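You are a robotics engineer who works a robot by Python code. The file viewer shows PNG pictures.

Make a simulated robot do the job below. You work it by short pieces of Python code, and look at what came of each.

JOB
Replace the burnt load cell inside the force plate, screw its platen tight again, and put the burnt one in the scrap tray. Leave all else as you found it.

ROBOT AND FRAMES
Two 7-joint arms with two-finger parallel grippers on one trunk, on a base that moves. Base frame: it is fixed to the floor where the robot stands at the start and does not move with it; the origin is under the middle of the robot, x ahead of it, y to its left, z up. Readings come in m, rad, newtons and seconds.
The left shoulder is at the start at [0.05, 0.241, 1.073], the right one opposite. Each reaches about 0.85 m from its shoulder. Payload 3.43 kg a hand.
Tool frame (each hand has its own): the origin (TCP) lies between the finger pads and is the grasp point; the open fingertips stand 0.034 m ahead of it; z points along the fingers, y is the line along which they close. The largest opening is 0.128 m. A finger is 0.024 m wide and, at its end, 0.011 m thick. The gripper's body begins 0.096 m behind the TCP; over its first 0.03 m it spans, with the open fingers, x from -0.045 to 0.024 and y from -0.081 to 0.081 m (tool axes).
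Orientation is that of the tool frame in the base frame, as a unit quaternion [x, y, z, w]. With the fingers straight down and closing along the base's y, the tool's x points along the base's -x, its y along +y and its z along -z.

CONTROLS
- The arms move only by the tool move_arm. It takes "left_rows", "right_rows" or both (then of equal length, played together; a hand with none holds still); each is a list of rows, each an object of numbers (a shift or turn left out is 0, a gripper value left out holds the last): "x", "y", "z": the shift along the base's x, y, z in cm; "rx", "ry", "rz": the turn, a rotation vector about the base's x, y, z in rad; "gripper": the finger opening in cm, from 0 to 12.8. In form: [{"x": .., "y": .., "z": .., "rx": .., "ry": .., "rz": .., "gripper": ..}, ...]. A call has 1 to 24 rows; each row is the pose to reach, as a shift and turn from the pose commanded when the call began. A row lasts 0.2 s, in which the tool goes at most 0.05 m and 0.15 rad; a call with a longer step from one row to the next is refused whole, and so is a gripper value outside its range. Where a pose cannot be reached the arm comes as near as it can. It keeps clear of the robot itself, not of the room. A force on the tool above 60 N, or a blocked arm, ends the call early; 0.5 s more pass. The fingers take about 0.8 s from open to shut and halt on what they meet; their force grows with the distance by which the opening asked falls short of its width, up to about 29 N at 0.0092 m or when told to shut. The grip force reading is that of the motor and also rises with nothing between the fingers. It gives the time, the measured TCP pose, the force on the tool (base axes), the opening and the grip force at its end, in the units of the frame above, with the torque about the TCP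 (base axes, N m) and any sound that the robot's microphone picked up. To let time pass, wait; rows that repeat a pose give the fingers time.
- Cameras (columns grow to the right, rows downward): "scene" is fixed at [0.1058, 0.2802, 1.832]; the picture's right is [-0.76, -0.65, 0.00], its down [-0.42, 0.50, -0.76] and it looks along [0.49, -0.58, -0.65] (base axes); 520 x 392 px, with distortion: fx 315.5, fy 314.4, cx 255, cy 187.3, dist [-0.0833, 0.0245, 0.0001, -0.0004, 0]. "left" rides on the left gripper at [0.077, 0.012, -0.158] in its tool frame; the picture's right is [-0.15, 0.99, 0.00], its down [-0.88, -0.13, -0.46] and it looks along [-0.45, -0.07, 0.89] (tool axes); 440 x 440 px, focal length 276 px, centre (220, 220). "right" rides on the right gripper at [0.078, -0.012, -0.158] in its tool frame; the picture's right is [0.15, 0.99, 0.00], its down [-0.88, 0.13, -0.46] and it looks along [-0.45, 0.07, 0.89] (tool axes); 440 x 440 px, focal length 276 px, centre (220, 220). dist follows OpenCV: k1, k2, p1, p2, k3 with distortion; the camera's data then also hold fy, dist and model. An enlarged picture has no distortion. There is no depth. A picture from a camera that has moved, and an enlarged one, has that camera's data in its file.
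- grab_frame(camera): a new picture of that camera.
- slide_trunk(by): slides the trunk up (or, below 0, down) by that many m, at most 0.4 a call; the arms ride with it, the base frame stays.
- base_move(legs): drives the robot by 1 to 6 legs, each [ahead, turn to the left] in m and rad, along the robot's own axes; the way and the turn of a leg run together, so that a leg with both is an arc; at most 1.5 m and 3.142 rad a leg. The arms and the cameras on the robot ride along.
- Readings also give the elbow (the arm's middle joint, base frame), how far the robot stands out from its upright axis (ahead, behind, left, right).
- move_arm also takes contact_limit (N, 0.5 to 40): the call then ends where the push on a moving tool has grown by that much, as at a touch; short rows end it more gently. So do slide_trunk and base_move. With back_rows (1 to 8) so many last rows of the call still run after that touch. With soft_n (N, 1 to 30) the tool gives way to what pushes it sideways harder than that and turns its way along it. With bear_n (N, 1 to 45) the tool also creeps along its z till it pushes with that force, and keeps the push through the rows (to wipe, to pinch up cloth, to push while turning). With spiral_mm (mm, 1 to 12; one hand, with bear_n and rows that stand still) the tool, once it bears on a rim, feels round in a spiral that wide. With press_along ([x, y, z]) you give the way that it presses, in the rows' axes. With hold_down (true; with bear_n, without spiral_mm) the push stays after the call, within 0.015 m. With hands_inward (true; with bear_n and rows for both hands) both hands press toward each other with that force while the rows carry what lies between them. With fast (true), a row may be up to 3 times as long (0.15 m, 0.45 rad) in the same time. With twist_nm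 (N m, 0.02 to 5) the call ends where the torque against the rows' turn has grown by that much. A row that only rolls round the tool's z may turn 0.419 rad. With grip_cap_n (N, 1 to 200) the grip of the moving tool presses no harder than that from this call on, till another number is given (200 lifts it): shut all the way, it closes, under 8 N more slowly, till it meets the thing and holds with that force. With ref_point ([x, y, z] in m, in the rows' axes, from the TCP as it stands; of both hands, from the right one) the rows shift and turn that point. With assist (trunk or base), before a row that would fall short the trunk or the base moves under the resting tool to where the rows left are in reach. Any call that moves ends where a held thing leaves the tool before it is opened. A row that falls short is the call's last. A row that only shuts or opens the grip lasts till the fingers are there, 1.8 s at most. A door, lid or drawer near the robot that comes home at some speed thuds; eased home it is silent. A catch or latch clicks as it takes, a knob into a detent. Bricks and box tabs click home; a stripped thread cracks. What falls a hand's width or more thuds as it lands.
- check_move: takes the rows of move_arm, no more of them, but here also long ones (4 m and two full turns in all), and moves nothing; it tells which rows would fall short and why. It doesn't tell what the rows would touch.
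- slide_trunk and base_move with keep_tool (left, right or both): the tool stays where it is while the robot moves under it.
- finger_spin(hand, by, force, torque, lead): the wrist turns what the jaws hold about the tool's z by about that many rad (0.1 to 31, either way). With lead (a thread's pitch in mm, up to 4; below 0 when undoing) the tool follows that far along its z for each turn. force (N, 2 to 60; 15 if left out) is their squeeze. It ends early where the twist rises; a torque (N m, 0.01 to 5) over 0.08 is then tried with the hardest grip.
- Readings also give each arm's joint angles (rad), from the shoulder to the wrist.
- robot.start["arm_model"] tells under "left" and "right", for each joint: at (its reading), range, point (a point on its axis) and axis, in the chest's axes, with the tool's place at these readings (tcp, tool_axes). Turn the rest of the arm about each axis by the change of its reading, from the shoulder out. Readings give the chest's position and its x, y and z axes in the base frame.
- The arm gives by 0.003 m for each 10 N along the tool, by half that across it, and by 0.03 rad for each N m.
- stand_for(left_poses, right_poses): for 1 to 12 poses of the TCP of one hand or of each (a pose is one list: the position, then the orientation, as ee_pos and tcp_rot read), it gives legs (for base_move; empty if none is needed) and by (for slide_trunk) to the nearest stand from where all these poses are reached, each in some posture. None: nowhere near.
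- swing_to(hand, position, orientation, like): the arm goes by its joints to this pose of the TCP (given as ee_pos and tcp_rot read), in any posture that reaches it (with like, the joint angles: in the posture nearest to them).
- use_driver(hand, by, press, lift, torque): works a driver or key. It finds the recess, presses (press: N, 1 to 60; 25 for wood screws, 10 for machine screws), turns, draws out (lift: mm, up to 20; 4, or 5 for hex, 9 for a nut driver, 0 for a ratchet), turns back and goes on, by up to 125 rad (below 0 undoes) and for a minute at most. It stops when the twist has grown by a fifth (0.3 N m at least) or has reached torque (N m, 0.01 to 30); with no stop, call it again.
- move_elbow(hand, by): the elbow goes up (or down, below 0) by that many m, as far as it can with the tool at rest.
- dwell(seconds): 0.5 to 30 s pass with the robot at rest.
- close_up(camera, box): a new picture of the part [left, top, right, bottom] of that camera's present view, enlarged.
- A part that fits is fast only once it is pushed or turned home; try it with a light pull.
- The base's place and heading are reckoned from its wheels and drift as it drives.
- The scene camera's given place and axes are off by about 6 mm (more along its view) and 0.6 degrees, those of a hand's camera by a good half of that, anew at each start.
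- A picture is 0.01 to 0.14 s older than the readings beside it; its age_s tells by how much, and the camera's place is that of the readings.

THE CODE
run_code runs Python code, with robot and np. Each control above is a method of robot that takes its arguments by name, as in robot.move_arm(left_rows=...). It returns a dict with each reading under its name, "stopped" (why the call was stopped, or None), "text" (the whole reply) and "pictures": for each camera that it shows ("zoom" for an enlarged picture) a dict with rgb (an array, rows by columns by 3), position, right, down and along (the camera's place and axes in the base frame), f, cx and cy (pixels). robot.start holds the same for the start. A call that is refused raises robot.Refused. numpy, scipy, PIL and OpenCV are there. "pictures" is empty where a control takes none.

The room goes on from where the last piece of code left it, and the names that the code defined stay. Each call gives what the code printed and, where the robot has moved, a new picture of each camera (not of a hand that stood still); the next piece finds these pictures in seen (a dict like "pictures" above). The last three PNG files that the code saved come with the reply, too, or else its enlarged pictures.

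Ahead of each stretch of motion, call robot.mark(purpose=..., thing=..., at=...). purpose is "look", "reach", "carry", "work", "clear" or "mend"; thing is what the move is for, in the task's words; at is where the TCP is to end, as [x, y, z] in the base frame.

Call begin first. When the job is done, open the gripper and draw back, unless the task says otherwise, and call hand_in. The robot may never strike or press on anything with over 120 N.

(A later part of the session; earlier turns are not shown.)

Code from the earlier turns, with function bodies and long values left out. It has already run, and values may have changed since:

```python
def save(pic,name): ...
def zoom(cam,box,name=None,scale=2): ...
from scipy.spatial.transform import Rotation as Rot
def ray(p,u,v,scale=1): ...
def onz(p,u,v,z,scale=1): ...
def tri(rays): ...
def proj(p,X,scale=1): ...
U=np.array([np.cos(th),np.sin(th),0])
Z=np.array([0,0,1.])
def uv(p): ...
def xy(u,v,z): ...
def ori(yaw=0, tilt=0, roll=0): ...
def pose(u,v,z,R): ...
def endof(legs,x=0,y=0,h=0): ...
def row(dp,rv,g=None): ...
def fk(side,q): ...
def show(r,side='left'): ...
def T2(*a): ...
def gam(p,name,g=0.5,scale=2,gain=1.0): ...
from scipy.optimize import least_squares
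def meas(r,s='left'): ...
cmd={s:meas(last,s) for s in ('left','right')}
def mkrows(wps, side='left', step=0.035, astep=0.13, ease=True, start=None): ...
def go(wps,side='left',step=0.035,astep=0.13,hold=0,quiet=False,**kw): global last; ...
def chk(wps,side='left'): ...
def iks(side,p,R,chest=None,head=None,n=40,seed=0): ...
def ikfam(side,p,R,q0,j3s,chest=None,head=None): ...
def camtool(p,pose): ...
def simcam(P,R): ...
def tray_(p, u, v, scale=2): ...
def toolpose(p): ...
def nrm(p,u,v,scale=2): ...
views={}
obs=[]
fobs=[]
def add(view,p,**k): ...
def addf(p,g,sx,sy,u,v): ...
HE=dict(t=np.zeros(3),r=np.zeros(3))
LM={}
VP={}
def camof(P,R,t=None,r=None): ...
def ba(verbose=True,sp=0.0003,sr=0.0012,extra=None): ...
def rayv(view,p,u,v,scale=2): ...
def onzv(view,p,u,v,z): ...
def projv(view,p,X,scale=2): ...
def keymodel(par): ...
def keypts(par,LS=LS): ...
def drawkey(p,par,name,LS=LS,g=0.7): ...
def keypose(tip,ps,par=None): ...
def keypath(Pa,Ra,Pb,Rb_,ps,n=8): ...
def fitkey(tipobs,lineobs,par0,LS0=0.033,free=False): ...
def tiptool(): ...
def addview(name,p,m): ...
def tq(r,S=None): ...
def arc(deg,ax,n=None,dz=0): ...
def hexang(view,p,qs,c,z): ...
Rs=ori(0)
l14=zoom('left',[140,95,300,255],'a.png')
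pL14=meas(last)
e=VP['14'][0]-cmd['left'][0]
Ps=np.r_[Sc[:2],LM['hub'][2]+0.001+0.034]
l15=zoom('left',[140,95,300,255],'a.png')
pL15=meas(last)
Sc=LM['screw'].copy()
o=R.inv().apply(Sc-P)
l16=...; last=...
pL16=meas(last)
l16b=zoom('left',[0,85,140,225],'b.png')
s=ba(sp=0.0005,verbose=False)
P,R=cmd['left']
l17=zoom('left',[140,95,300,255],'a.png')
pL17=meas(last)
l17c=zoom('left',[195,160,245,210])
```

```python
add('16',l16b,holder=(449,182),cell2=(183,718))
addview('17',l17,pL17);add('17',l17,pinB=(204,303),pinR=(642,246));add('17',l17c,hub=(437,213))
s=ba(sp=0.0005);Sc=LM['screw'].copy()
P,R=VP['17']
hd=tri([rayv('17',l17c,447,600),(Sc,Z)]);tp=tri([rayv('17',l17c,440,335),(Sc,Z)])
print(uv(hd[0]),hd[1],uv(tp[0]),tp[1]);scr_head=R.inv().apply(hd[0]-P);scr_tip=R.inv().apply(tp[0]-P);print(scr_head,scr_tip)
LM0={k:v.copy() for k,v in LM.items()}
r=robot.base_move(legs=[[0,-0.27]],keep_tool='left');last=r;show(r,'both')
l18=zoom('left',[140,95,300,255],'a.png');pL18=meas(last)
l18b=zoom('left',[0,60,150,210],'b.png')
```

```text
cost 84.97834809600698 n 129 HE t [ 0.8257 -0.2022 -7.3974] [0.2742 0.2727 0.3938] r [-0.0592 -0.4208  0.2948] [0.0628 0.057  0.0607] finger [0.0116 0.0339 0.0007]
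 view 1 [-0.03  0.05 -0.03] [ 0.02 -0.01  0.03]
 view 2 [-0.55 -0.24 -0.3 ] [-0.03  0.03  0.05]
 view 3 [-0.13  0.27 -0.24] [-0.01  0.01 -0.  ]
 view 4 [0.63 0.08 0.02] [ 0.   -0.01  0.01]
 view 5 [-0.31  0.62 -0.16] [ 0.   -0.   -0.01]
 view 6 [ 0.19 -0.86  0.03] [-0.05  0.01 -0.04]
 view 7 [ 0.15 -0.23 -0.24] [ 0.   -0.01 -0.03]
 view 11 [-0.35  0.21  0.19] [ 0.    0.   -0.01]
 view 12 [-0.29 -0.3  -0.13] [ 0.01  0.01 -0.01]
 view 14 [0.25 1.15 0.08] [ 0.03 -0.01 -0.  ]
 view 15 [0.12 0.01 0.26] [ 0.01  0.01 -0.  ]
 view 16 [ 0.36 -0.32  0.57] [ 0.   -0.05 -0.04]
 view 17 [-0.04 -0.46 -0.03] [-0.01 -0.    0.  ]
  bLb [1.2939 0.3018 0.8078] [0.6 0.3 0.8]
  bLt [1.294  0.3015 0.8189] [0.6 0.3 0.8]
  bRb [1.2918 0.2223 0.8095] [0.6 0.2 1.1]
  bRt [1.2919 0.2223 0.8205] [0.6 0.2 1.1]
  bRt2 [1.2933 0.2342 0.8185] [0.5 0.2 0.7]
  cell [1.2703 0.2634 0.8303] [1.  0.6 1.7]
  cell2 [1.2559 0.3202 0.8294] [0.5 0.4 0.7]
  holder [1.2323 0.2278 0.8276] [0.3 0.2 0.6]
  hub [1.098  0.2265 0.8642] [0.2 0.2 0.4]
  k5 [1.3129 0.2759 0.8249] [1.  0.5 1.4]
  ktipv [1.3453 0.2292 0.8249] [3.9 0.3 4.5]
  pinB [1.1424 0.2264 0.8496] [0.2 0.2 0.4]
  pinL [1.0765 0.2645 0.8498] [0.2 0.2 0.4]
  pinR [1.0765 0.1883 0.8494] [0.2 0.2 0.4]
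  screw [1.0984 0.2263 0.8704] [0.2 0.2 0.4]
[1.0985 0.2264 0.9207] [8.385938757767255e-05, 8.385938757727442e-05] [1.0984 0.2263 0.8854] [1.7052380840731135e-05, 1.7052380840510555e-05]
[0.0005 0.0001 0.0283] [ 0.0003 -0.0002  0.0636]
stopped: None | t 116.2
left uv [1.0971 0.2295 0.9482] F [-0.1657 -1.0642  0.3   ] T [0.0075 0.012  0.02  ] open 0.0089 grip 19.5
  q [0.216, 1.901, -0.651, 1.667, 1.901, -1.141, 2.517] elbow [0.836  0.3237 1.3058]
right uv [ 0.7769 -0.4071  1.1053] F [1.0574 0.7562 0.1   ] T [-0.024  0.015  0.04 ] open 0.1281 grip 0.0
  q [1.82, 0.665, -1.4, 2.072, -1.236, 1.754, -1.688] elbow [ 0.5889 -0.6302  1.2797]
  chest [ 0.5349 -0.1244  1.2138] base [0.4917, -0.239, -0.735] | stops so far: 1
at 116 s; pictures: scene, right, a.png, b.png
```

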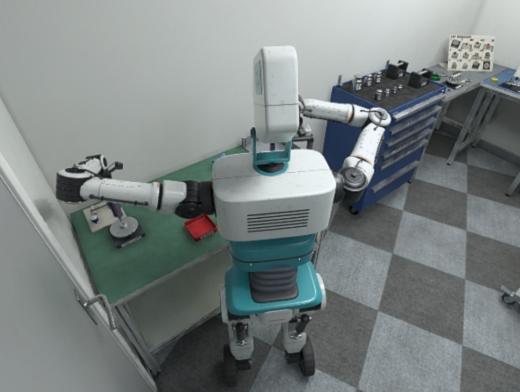

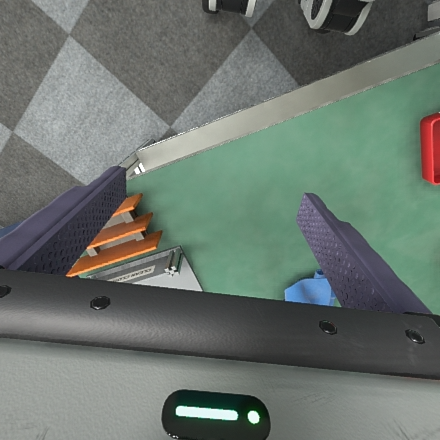

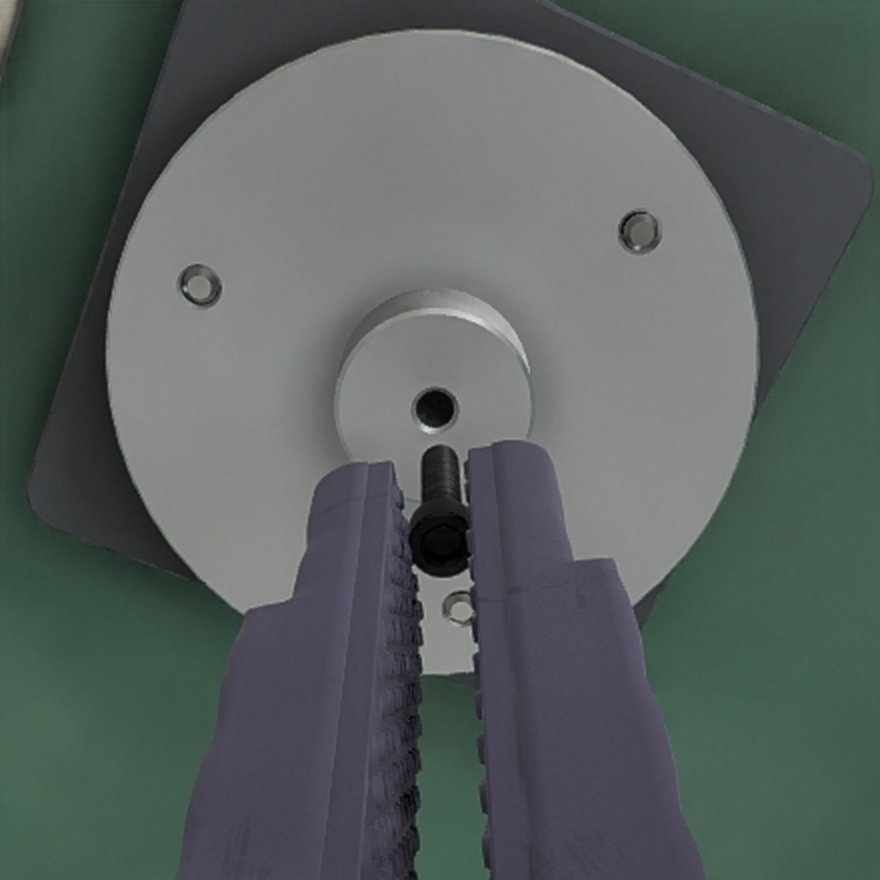

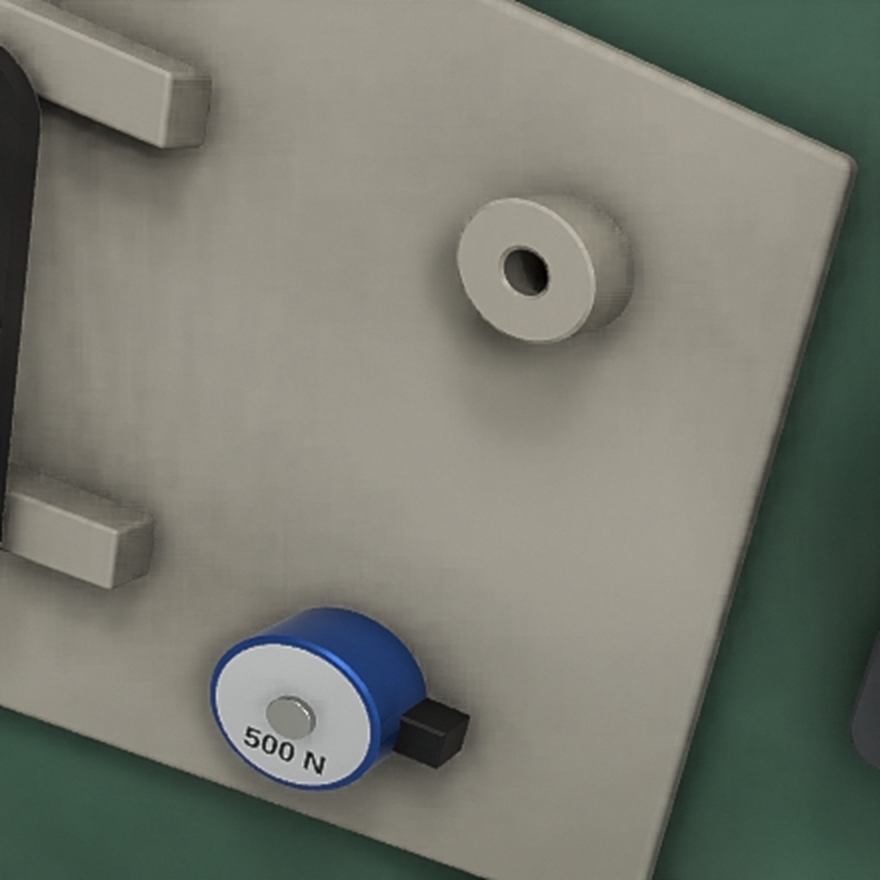

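```python
OLD=set(views);GG=np.zeros(3);G0=Sc.copy()
def ba(verbose=False,sp=0.0005,sr=0.0012,extra=None,only=None):
    global GG
    names=sorted({n for v,n,_ in obs if len({vv for vv,nn,_ in obs if nn==n})>1}); vs=list(views)
    X0=[]
    for n in names:
        if n in LM: X0.append(LM[n]);continue
        rr=[]
        for v,nn,m in obs:
            if nn==n:
                o,M=camof(*views[v]);d=M@np.r_[m,1];rr.append((o,d/np.linalg.norm(d)))
        X0.append(tri(rr)[0])
    K=12;nv=len(vs)
    x0=np.r_[HE['t'],HE['r'],0.0116,0.034,0.0006,GG,np.zeros(6*nv),np.ravel(X0)]
    P0=np.array([views[v][0] for v in vs]);R0s=Rot.concatenate([views[v][1] for v in vs]);old=np.array([v in OLD for v in vs],float)
    ob=[(vs.index(v),names.index(n),m) for v,n,m in obs if n in names];iv=np.array([o[0] for o in ob]);il=np.array([o[1] for o in ob]);mm=np.array([o[2] for o in ob])
    def unp(x):
        d=x[K:K+6*nv].reshape(-1,6);Y=Rot.from_rotvec(np.outer(old,[0,0,x[11]]))
        return G0+Y.apply(P0-G0)+np.outer(old,[x[9],x[10],0])+d[:,:3],Rot.from_rotvec(d[:,3:])*Y*R0s,x[K+6*nv:].reshape(-1,3)
    def f(x):
        t,r=x[:3],x[3:6];P,R,X=unp(x);o,M=camof(P,R,t,r)
        q=np.einsum('nij,ni->nj',M[iv],X[il]-o[iv]);res=list(((q[:,:2]/q[:,2:]-mm)/0.0006).ravel())
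        o,M=camof(np.zeros(3),Rot.identity(),t,r)
        for g,sx,sy,m in fobs:
            q=M.T@(np.array([sx*x[6],sy*(g/2+x[8]),x[7]])-o);res+=list((q[:2]/q[2]-m)/0.001)
        res+=list(t/0.005)+list(r/0.006)+[(x[6]-0.0115)/0.0007,(x[7]-0.034)/0.0005,x[8]/0.001]+list(x[9:12]/0.01)
        res+=list((x[K:K+6*nv].reshape(-1,6)/np.array([sp]*3+[sr]*3)).ravel())
        if extra: res+=list(extra(dict(zip(names,X))))
        return np.array(res)
    s=least_squares(f,x0,x_scale=0.001); x=s.x;GG=x[9:12]
    HE['t'],HE['r']=x[:3],x[3:6];P,R,X=unp(x);LM.update(zip(names,X));VP.update({v:(P[i],R[i]) for i,v in enumerate(vs)})
    sd=np.sqrt(np.diag(np.linalg.inv(s.jac.T@s.jac)))
    print('cost %.1f n %d'%(2*s.cost,len(s.fun)-len(x)),'HE',(x[:3]*1000).round(2),np.degrees(x[3:6]).round(2),'G',GG,'last view',(x[K+6*nv-6:K+6*nv-3]*1000).round(2))
    for i,n in enumerate(names):
        if verbose or (only and n in only): print(' ',n,uv(X[i]),(sd[K+6*nv+3*i:][:3]*1000).round(1))
    return s
addview('18',l18,pL18);add('18',l18,pinB=(199,286),pinR=(640,231),hub=(435,410),pinL=(460,609))
add('18',l18b,holder=(524,271),cell2=(290,719),bRt=(169,70),bRt2=(161,147),bLt=(118,533))
s=ba(only=['holder','hub','cell2'])
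cmd['left']=VP['18'];cmd['right']=meas(last,'right')
def upright(R,axis_tool):
    a=R.apply(axis_tool);a/=np.linalg.norm(a);c=np.cross(a,-Z);return Rot.from_rotvec(c/max(np.linalg.norm(c),1e-12)*np.arcsin(np.linalg.norm(c)))*R
Rh=upright(ori(90),scr_tip-scr_head)
Ph=LM['holder']-Rh.apply(scr_tip)
P,R=cmd['left'];mid=(xy(1.19,0.228,0.935),upright(ori(100),scr_tip-scr_head))
chk([mid,(Ph+0.006*Z,Rh),(Ph-0.018*Z,Rh)])
robot.mark(purpose='carry',thing='platen screw',at=list(map(float,Ph-0.017*Z)))
r=go([mid,(Ph+0.02*Z-0.005*U,Rh),(Ph+0.005*Z,Rh)],step=0.018)
l19=zoom('left',[180,140,260,220]);gam(l19,'a.png',0.8,gain=1.2);pL19=meas(last)
l19b=zoom('left',[100,130,260,290],'b.png')
```

```text
cost 136.7 n 147 HE [ 0.83 -0.1  -7.56] [-0.02 -0.41  0.27] G [-0.0001  0.0002  0.0004] last view [ 0.   -0.    0.42]
  cell2 [1.2557 0.3205 0.8292] [0.7 0.7 0.6]
  holder [1.2321 0.2279 0.8276] [0.6 0.6 0.5]
  hub [1.0979 0.2267 0.8641] [0.5 0.5 0.4]
every row is in reach
stopped: None | t 118.7
left uv [1.2327 0.2276 0.8939] F [-0.1355 -0.7494  0.3   ] T [ 0.0307 -0.0442  0.    ] open 0.0089 grip 19.0
  q [0.785, 1.075, -0.424, 0.867, 1.045, -1.656, 1.648] elbow [0.9361 0.2358 1.1148]
  chest [ 0.5348 -0.1245  1.2138] base [0.4917, -0.239, -0.735] | stops so far: 1
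  err mm [ 0.2319 -1.0596 -2.2707] deg [-0.011  -0.2508 -0.1242]
at 119 s; pictures: scene, left, a.png, b.png
```

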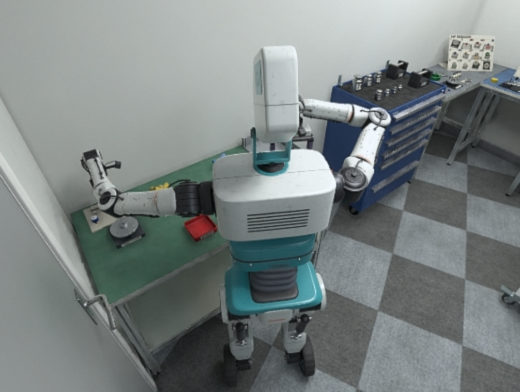

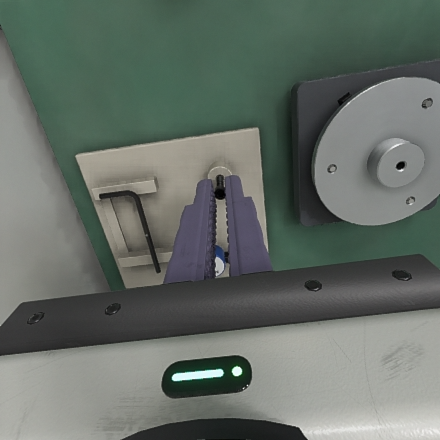

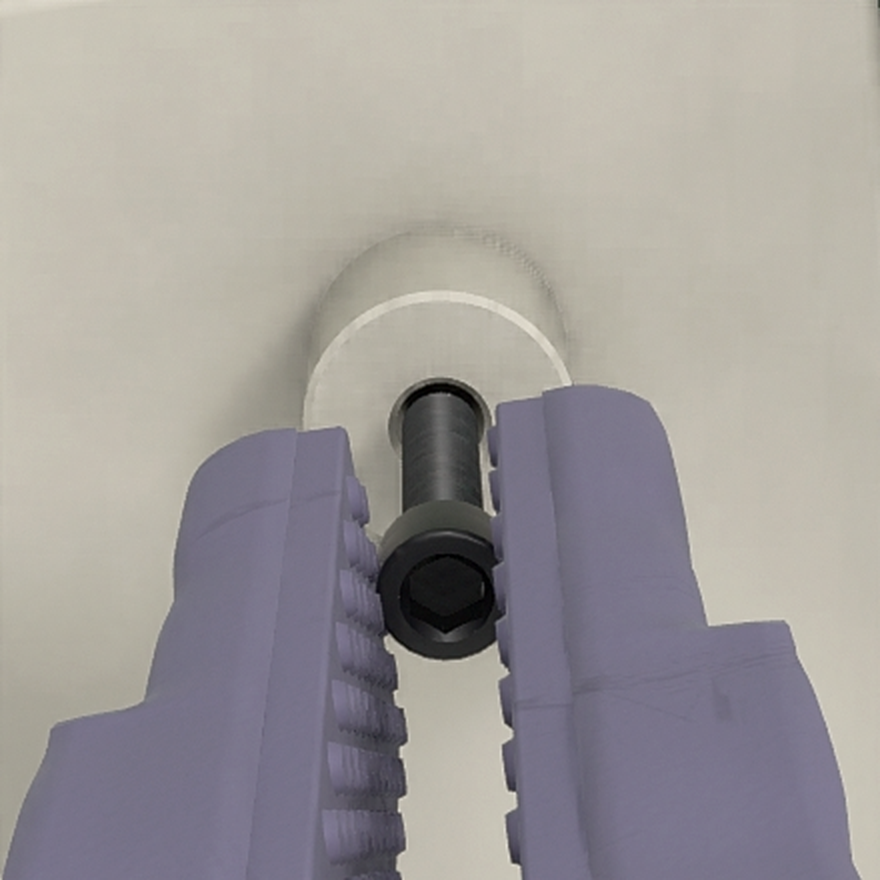

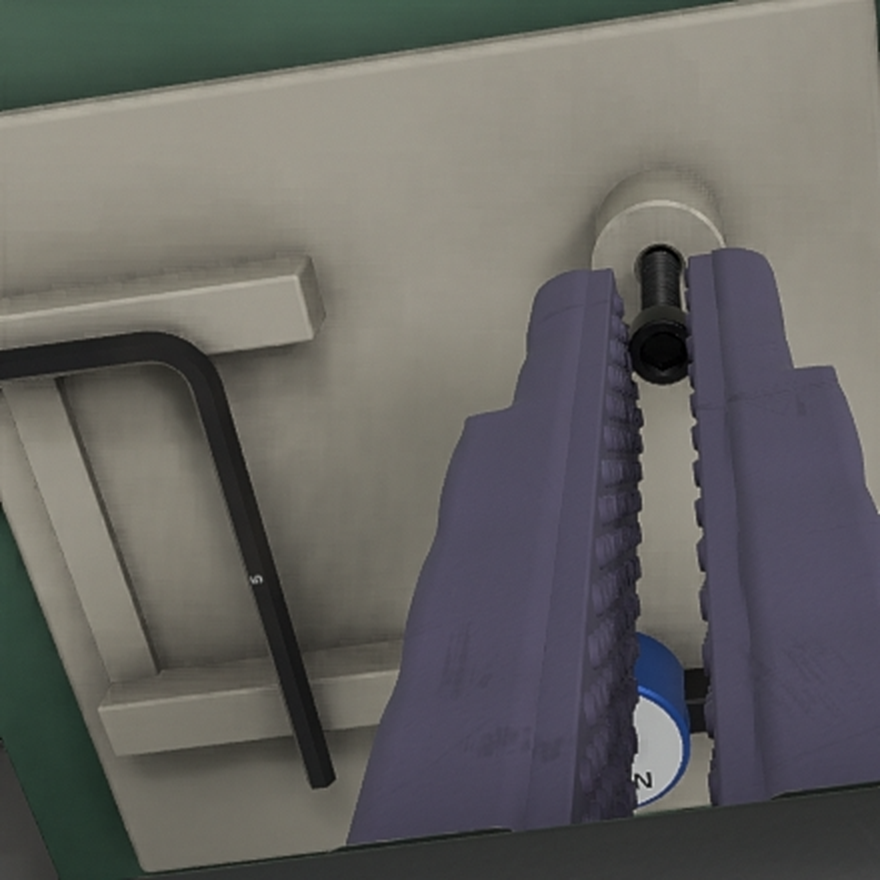

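```python
l19c=zoom('left',[310,85,440,215],'c.png')
addview('19',l19,pL19);add('19',l19,holder=(439,427));add('19',l19b,bRt=(299,274),bRt2=(313,340))
s=ba(only=['holder'])
P,R=VP['19'];d=LM['holder']-(P+R.apply(scr_tip));print('hole-tip',uv(d))
P,R=cmd['left'];dd=np.r_[d[:2],0]
r=go([(P+dd-0.001*Z,R),(P+dd+(d[2]-0.021)*Z,R)],step=0.002,contact_limit=3)
print(r['text'].splitlines()[-3:])
l20=zoom('left',[180,140,260,220]);gam(l20,'a.png',0.8,gain=1.2)
```

```text
cost 146.4 n 153 HE [ 0.84 -0.08 -7.63] [-0.02 -0.41  0.28] G [ 0.0002 -0.0001 -0.0004] last view [-0.29  0.27  0.42]
  holder [1.2325 0.2277 0.8274] [0.4 0.4 0.5]
hole-tip [ 0.0001  0.0011 -0.0042]
stopped: stopped in row 14 (left hand): the force on the tool changed by as much as was asked; the commanded pose now lies on the row's line, as far along as the tool got | t 122.1
left uv [1.2322 0.23   0.8739] F [-0.4492  0.615   0.6   ] T [-0.0075 -0.012   0.03  ] open 0.0089 grip 19.1
  q [0.757, 1.056, -0.421, 0.833, 1.042, -1.609, 1.63] elbow [0.9333 0.2343 1.1092]
  chest [ 0.5348 -0.1245  1.2137] base [0.4917, -0.239, -0.735] | stopped in row 14 (left hand): the force on the tool changed by as much as was asked; the commanded pose now lies on the row's line, as far along as the tool got
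  err mm [0. 0. 0.] deg [0. 0. 0.]
['chest axes: [[0.7401, -0.6725, 0.0], [0.6725, 0.7401, 0.0001], [-0.0001, 0.0, 1.0]]', 'stops so far: 1', "stopped in row 14 (left hand): the force on the tool changed by as much as was asked; the commanded pose now lies on the row's line, as far along as the tool got"]
at 122 s; pictures: scene, left, c.png, a.png
```

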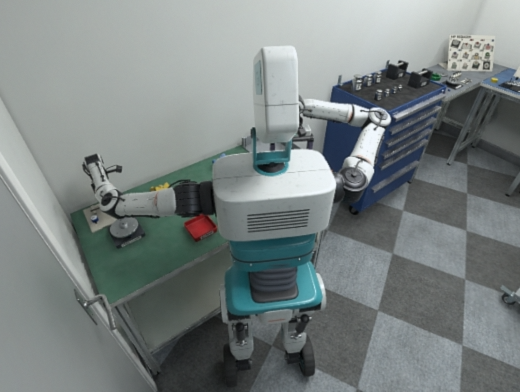

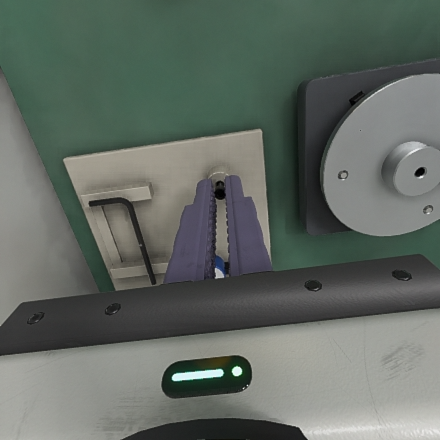

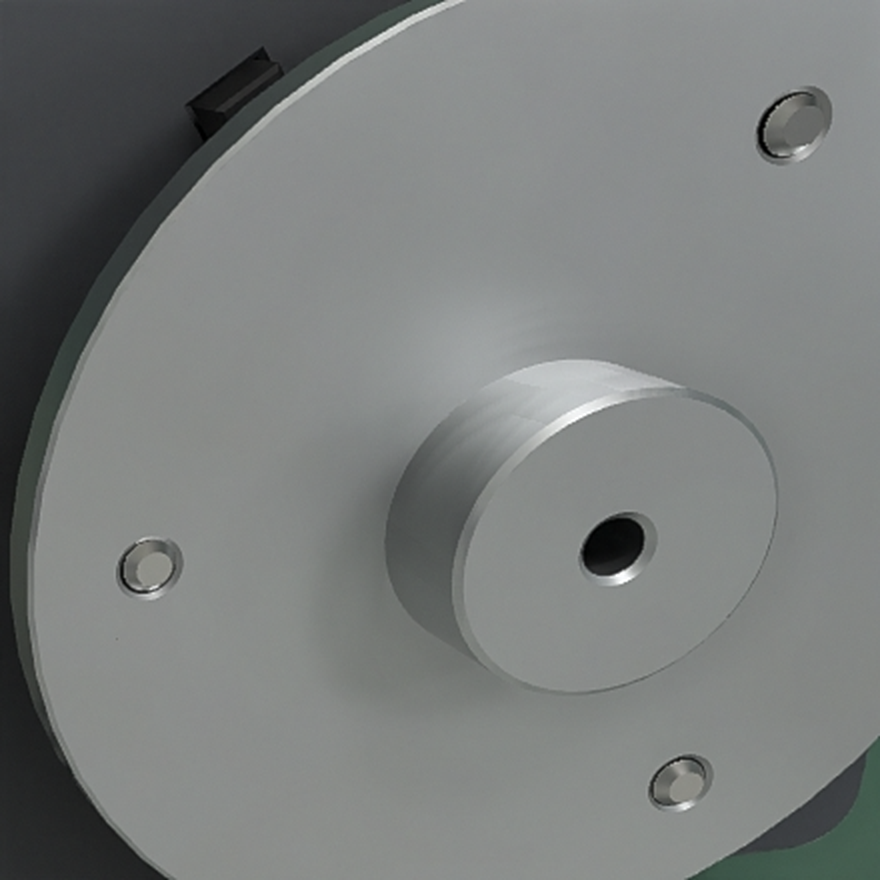

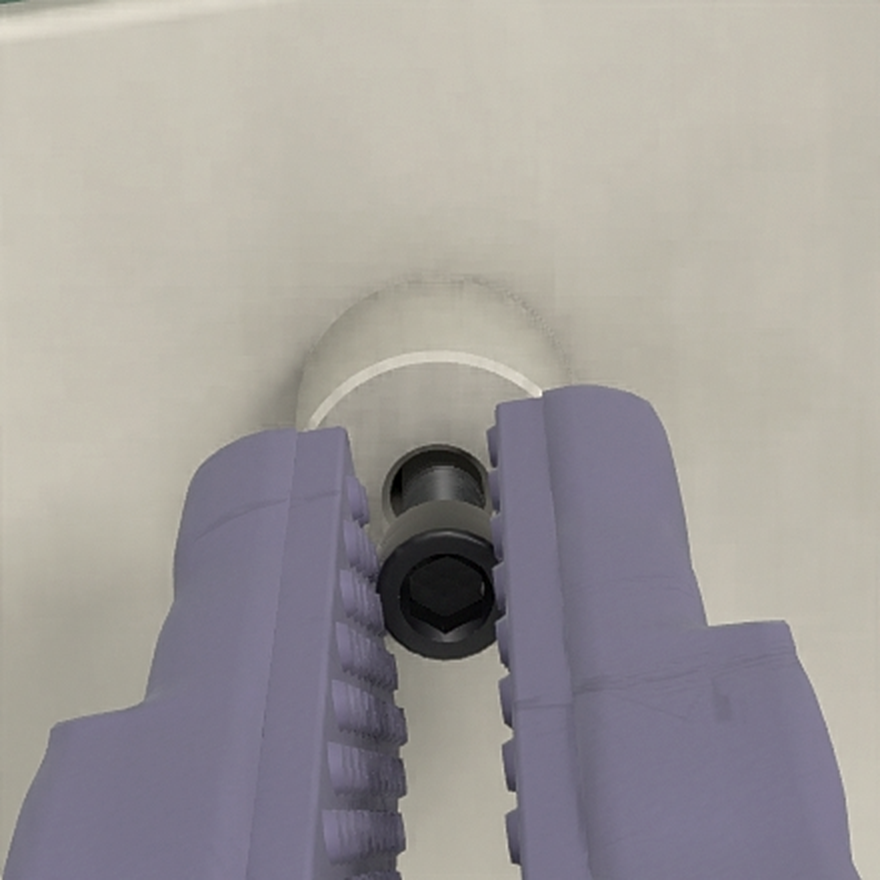

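```python
add('19',l19c,pinB=(153,570),pinR=(800,125),pinL=(685,788),hub=(618,549))
HOLDPOSE=meas(last)
print('cloth',[uv(onzv('14',dict(f=276.2,cx=220,cy=220),2*u+.5,2*v+.5,0.805)) for u,v in [(104,277),(45,233),(0,240)]])
P,R=cmd['left']
robot.mark(purpose='clear',thing='platen screw',at=list(map(float,P+0.03*Z)))
r=go([(P,R,2.0)],hold=1,quiet=True)
l21=zoom('left',[180,140,260,220]);gam(l21,'b.png',0.8,gain=1.2)
hub=LM['hub'];Pp=np.r_[hub[:2],hub[2]-0.0125+0.034];Rp=ori(120)
robot.mark(purpose='reach',thing='platen',at=list(map(float,Pp)))
r=go([(P+0.02*Z,R,2.0),(P+0.045*Z-0.025*U,ori(95),4.8),(Pp+0.04*Z+0.02*U,ori(117),4.8),(Pp+0.02*Z,Rp,4.8)],step=0.02)
l22=zoom('left',[140,95,300,255],'a.png');pL22=meas(last)
```

```text
cloth [array([1.2194, 0.0593, 0.805 ]), array([1.1473, 0.014 , 0.805 ]), array([ 1.148 , -0.0422,  0.805 ])]
stopped: None | t 125.4
left uv [1.0989 0.2275 0.9036] F [-0.2778 -0.5769 -0.2   ] T [-0.0195 -0.0045 -0.03  ] open 0.0478 grip 0.0
  q [0.042, 1.854, -0.588, 1.651, 1.859, -1.026, 2.519] elbow [0.8543 0.3177 1.2885]
  chest [ 0.5347 -0.1245  1.2136] base [0.4917, -0.239, -0.735] | stops so far: 1
  err mm [ 0.6012  1.0304 -1.9738] deg [-0.2559 -0.0136  0.1947]
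at 125 s; pictures: scene, left, b.png, a.png
```

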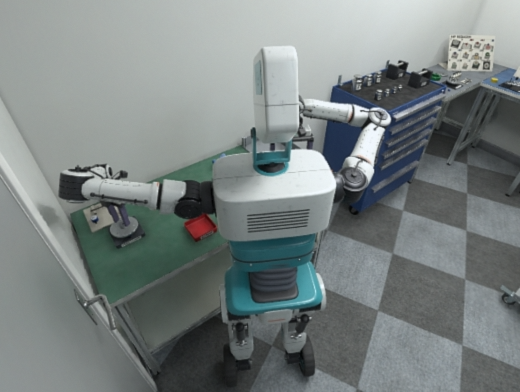

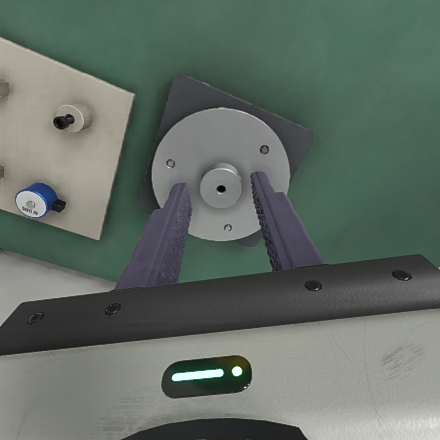

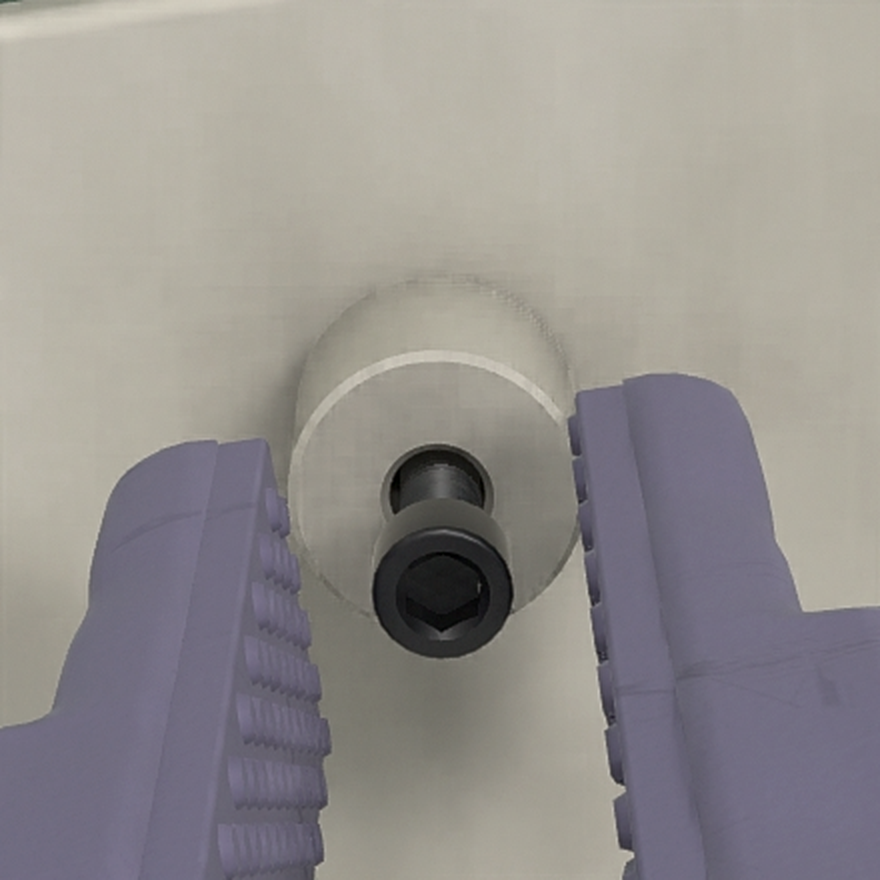

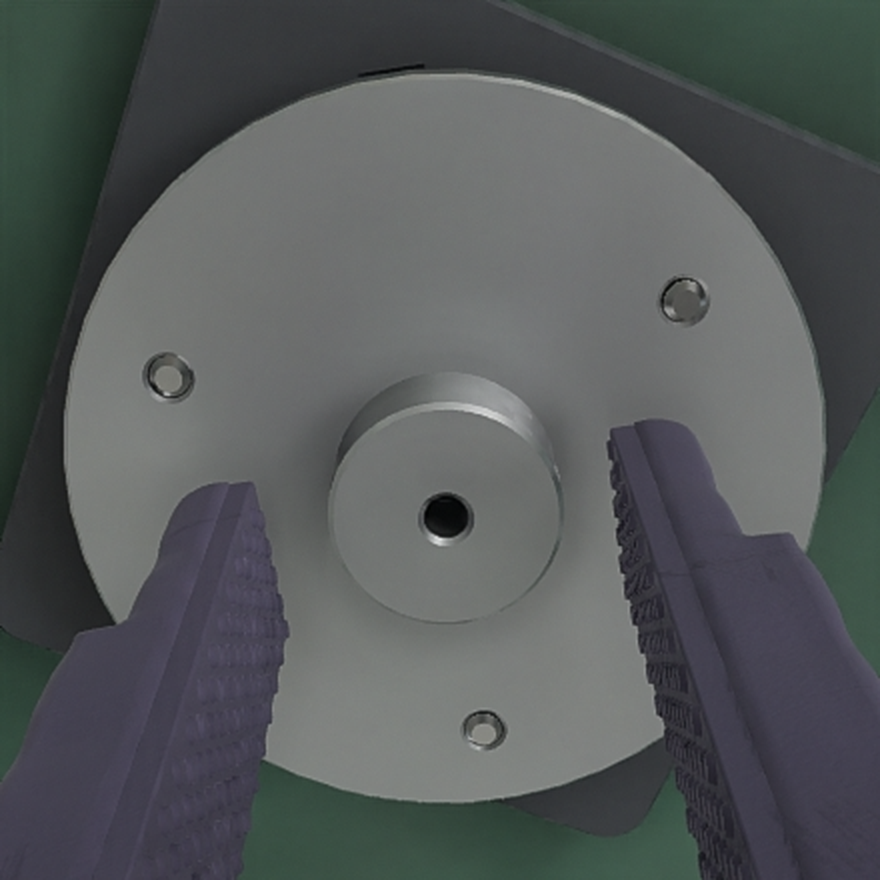

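```python
l22b=zoom('left',[0,85,140,225],'b.png')
addview('22',l22,pL22);add('22',l22,pinB=(168,378),pinR=(685,301),pinL=(484,732),hub=(446,519))
s=ba(only=['hub']);hub=LM['hub']
def rel(view,target,R=None):
    # commanded pose that brings the true pose to target
    return cmd['left'][0]+(target-VP[view][0])
Pp=np.r_[hub[:2],hub[2]-0.0125+0.034];print(uv(Pp-VP['22'][0]))
r=go([(rel('22',Pp),Rp)],step=0.007,contact_limit=4)
r=go([(cmd['left'][0],Rp,0.0)],hold=2)
l23=zoom('left',[135,105,305,275],'a.png');pL23=meas(last)
```

```text
cost 153.9 n 169 HE [ 0.9  -0.08 -7.7 ] [-0.02 -0.41  0.27] G [ 0.0001 -0.0001 -0.0001] last view [0.38 0.03 0.02]
  hub [1.0981 0.2264 0.864 ] [0.3 0.3 0.4]
[-0.0006 -0.0004 -0.0182]
stopped: None | t 126.7
left uv [1.0981 0.2249 0.8856] F [ 0.3596 -0.2251  0.1   ] T [-0.0022  0.0097 -0.03  ] open 0.0478 grip 0.0
  q [0.017, 1.812, -0.578, 1.641, 1.817, -1.012, 2.532] elbow [0.8564 0.3183 1.2786]
  chest [ 0.5349 -0.1245  1.2136] base [0.4917, -0.239, -0.735] | stops so far: 1
  err mm [ 0.4707 -1.1571 -1.7367] deg [-0.3153  0.1373  0.0344]
stopped: None | t 127.8
left uv [1.098  0.2263 0.8857] F [-0.1344  0.5847  0.6   ] T [ 0.0022 -0.0097 -0.01  ] open 0.0337 grip 28.3
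  q [0.017, 1.81, -0.576, 1.637, 1.817, -1.014, 2.529] elbow [0.8593 0.318  1.2752]
  chest [ 0.5349 -0.1245  1.2136] base [0.4917, -0.239, -0.735] | stops so far: 1
  err mm [ 0.3519  0.2521 -1.6367] deg [-0.3153  0.1373  0.0344]
at 128 s; pictures: scene, left, b.png, a.png
```

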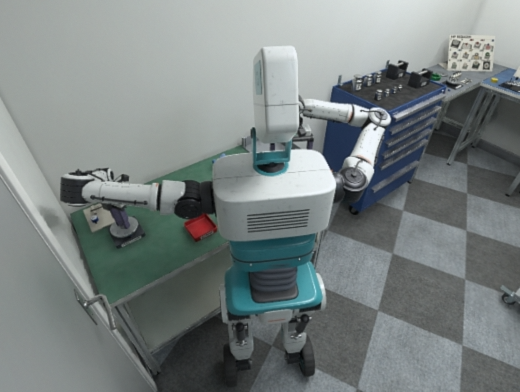

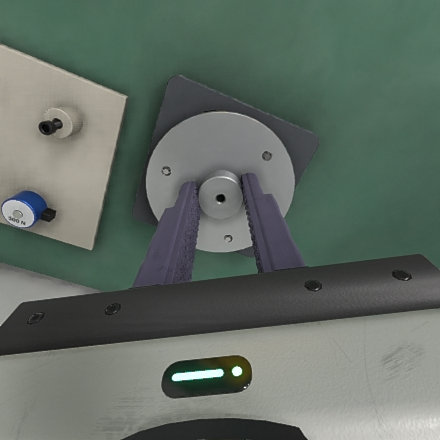

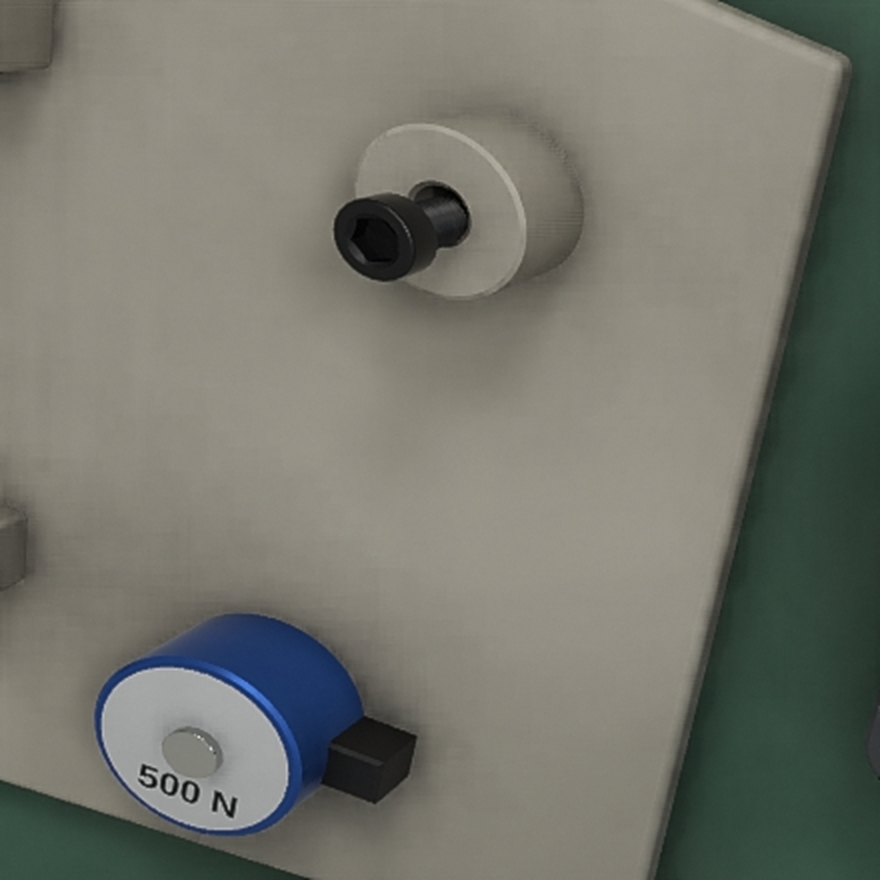

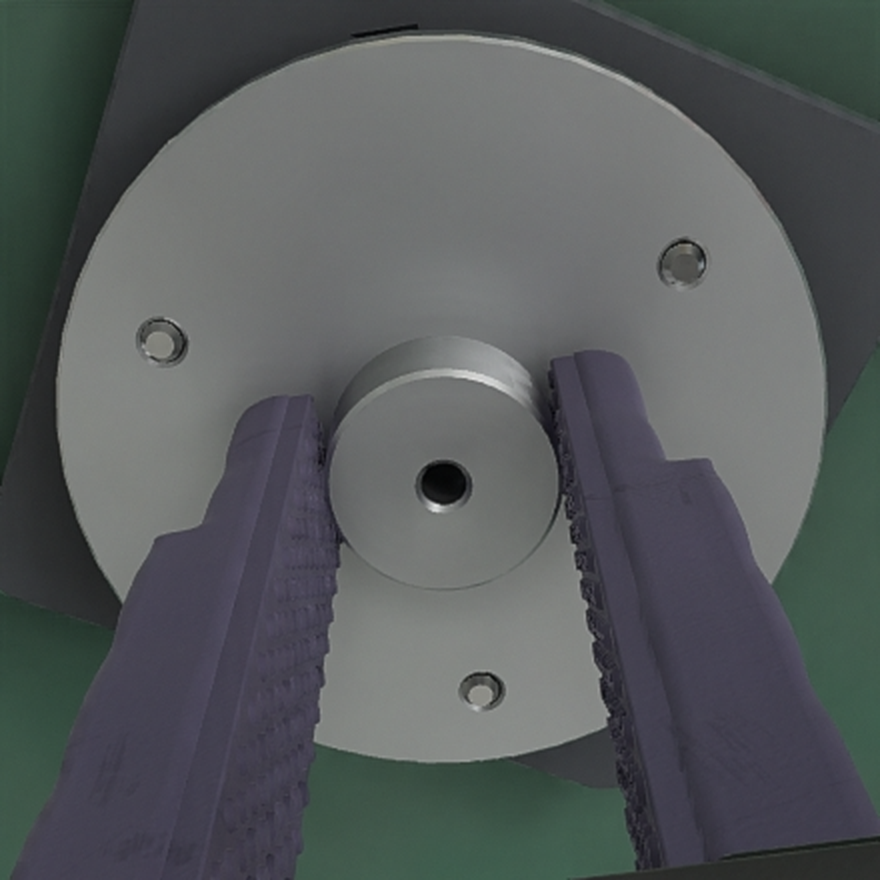

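```python
add('22',l22b,cell2=(191,754),shead=(375,239))
addview('23',l23,pL23);add('23',l23,pinB=(161,343),pinR=(683,264),pinL=(482,694),hub=(443,486))
s=ba(only=['hub']);PLATPOSE=VP['23']
P,R=cmd['left'];PLATCMD=(P.copy(),R)
Pd=xy(1.09,0.085,0.846)
robot.mark(purpose='carry',thing='platen',at=list(map(float,Pd)))
r=go([(P+0.028*Z,R)],step=0.005,contact_limit=12)
l24=zoom('left',[135,105,305,275],'a.png')
s24=zoom('scene',[104,205,152,250],'b.png')
```

```text
cost 158.0 n 179 HE [ 0.88 -0.03 -7.67] [-0.01 -0.41  0.27] G [ 0.     -0.0001 -0.0002] last view [ 0.08 -0.17 -0.29]
  hub [1.0981 0.2265 0.864 ] [0.3 0.3 0.4]
stopped: None | t 129.6
left uv [1.0989 0.2261 0.9152] F [-0.4951 -0.5243 -2.6   ] T [ 0.0315 -0.003   0.02  ] open 0.0337 grip 29.4
  q [0.065, 1.878, -0.595, 1.665, 1.878, -1.042, 2.513] elbow [0.854  0.3144 1.2976]
  chest [ 0.5351 -0.1244  1.2135] base [0.4917, -0.239, -0.735] | stops so far: 1
  err mm [ 1.2212  0.0415 -0.1367] deg [-0.3153  0.1373  0.0344]
at 130 s; pictures: scene, left, a.png, b.png
```

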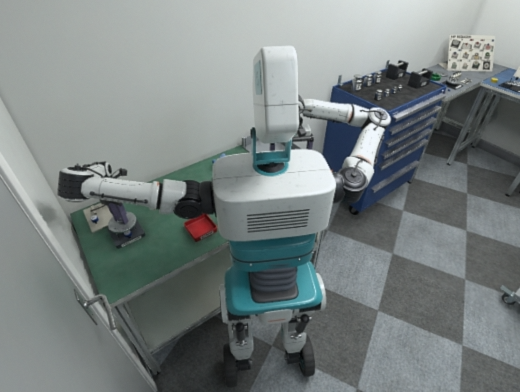

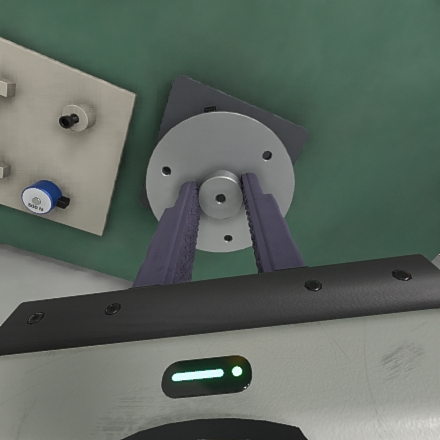

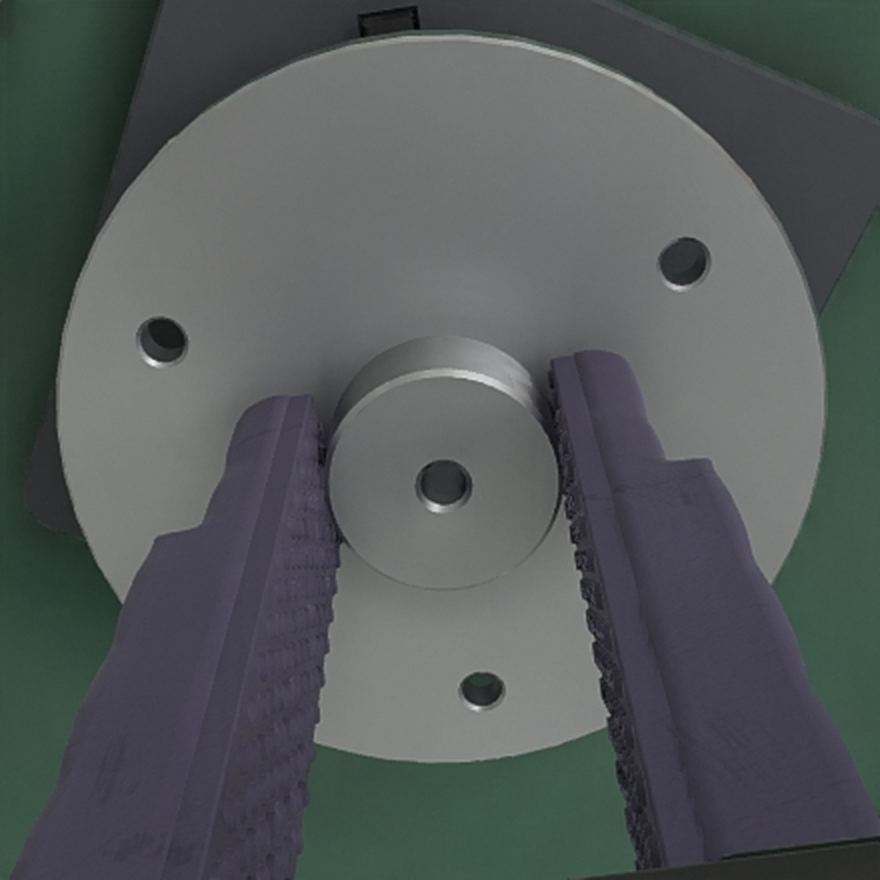

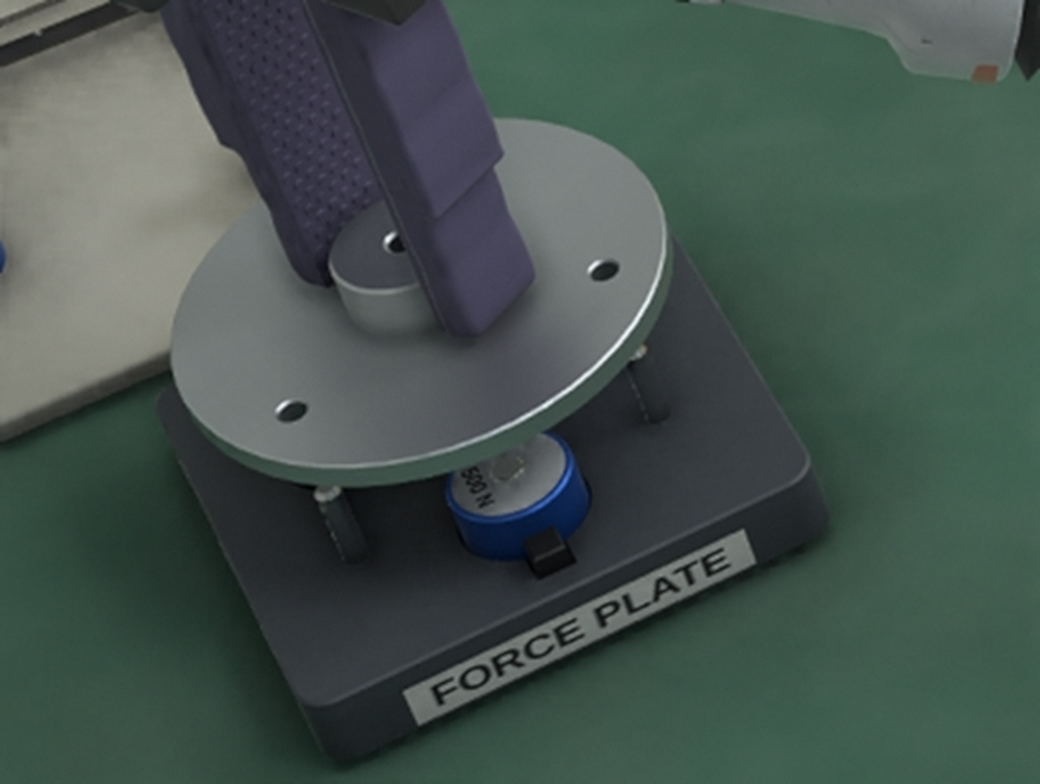

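```python
P,R=cmd['left']
Pd=xy(1.09,0.08,0.846)
robot.mark(purpose='carry',thing='platen',at=list(map(float,Pd)))
r=go([(xy(1.092,0.105,0.912),R),(xy(1.09,0.083,0.89),R),(Pd+0.014*Z,R)],step=0.022)
r=go([(Pd-0.006*Z,R)],step=0.003,contact_limit=4)
l25=zoom('left',[135,105,305,275],'a.png')
s25=zoom('scene',[104,210,152,250],'b.png')
```

```text
stopped: None | t 132.0
left uv [1.0902 0.0806 0.8596] F [-0.27   -0.1647 -2.6   ] T [-0.0209  0.0465 -0.03  ] open 0.0337 grip 29.4
  q [-0.885, 1.962, 0.283, 1.785, 1.721, -0.902, 2.997] elbow [0.9268 0.2577 1.2762]
  chest [ 0.5342 -0.1248  1.215 ] base [0.4917, -0.239, -0.735] | stops so far: 1
  err mm [ 0.1537  0.6332 -0.4   ] deg [-0.3611  0.0322  0.0344]
stopped: stopped in row 8 (left hand): the force on the tool changed by as much as was asked; the commanded pose now lies on the row's line, as far along as the tool got | t 134.1
left uv [1.0912 0.0806 0.844 ] F [ 0.4649  0.2095 -0.9   ] T [ 0.0824 -0.0016  0.04  ] open 0.0337 grip 29.2
  q [-0.958, 1.988, 0.3, 1.763, 1.724, -0.852, 3.002] elbow [0.9365 0.2502 1.2739]
  chest [ 0.5341 -0.1249  1.2155] base [0.4917, -0.239, -0.735] | stopped in row 8 (left hand): the force on the tool changed by as much as was asked; the commanded pose now lies on the row's line, as far along as the tool got
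  err mm [0. 0. 0.] deg [0. 0. 0.]
at 134 s; pictures: scene, left, a.png, b.png
```

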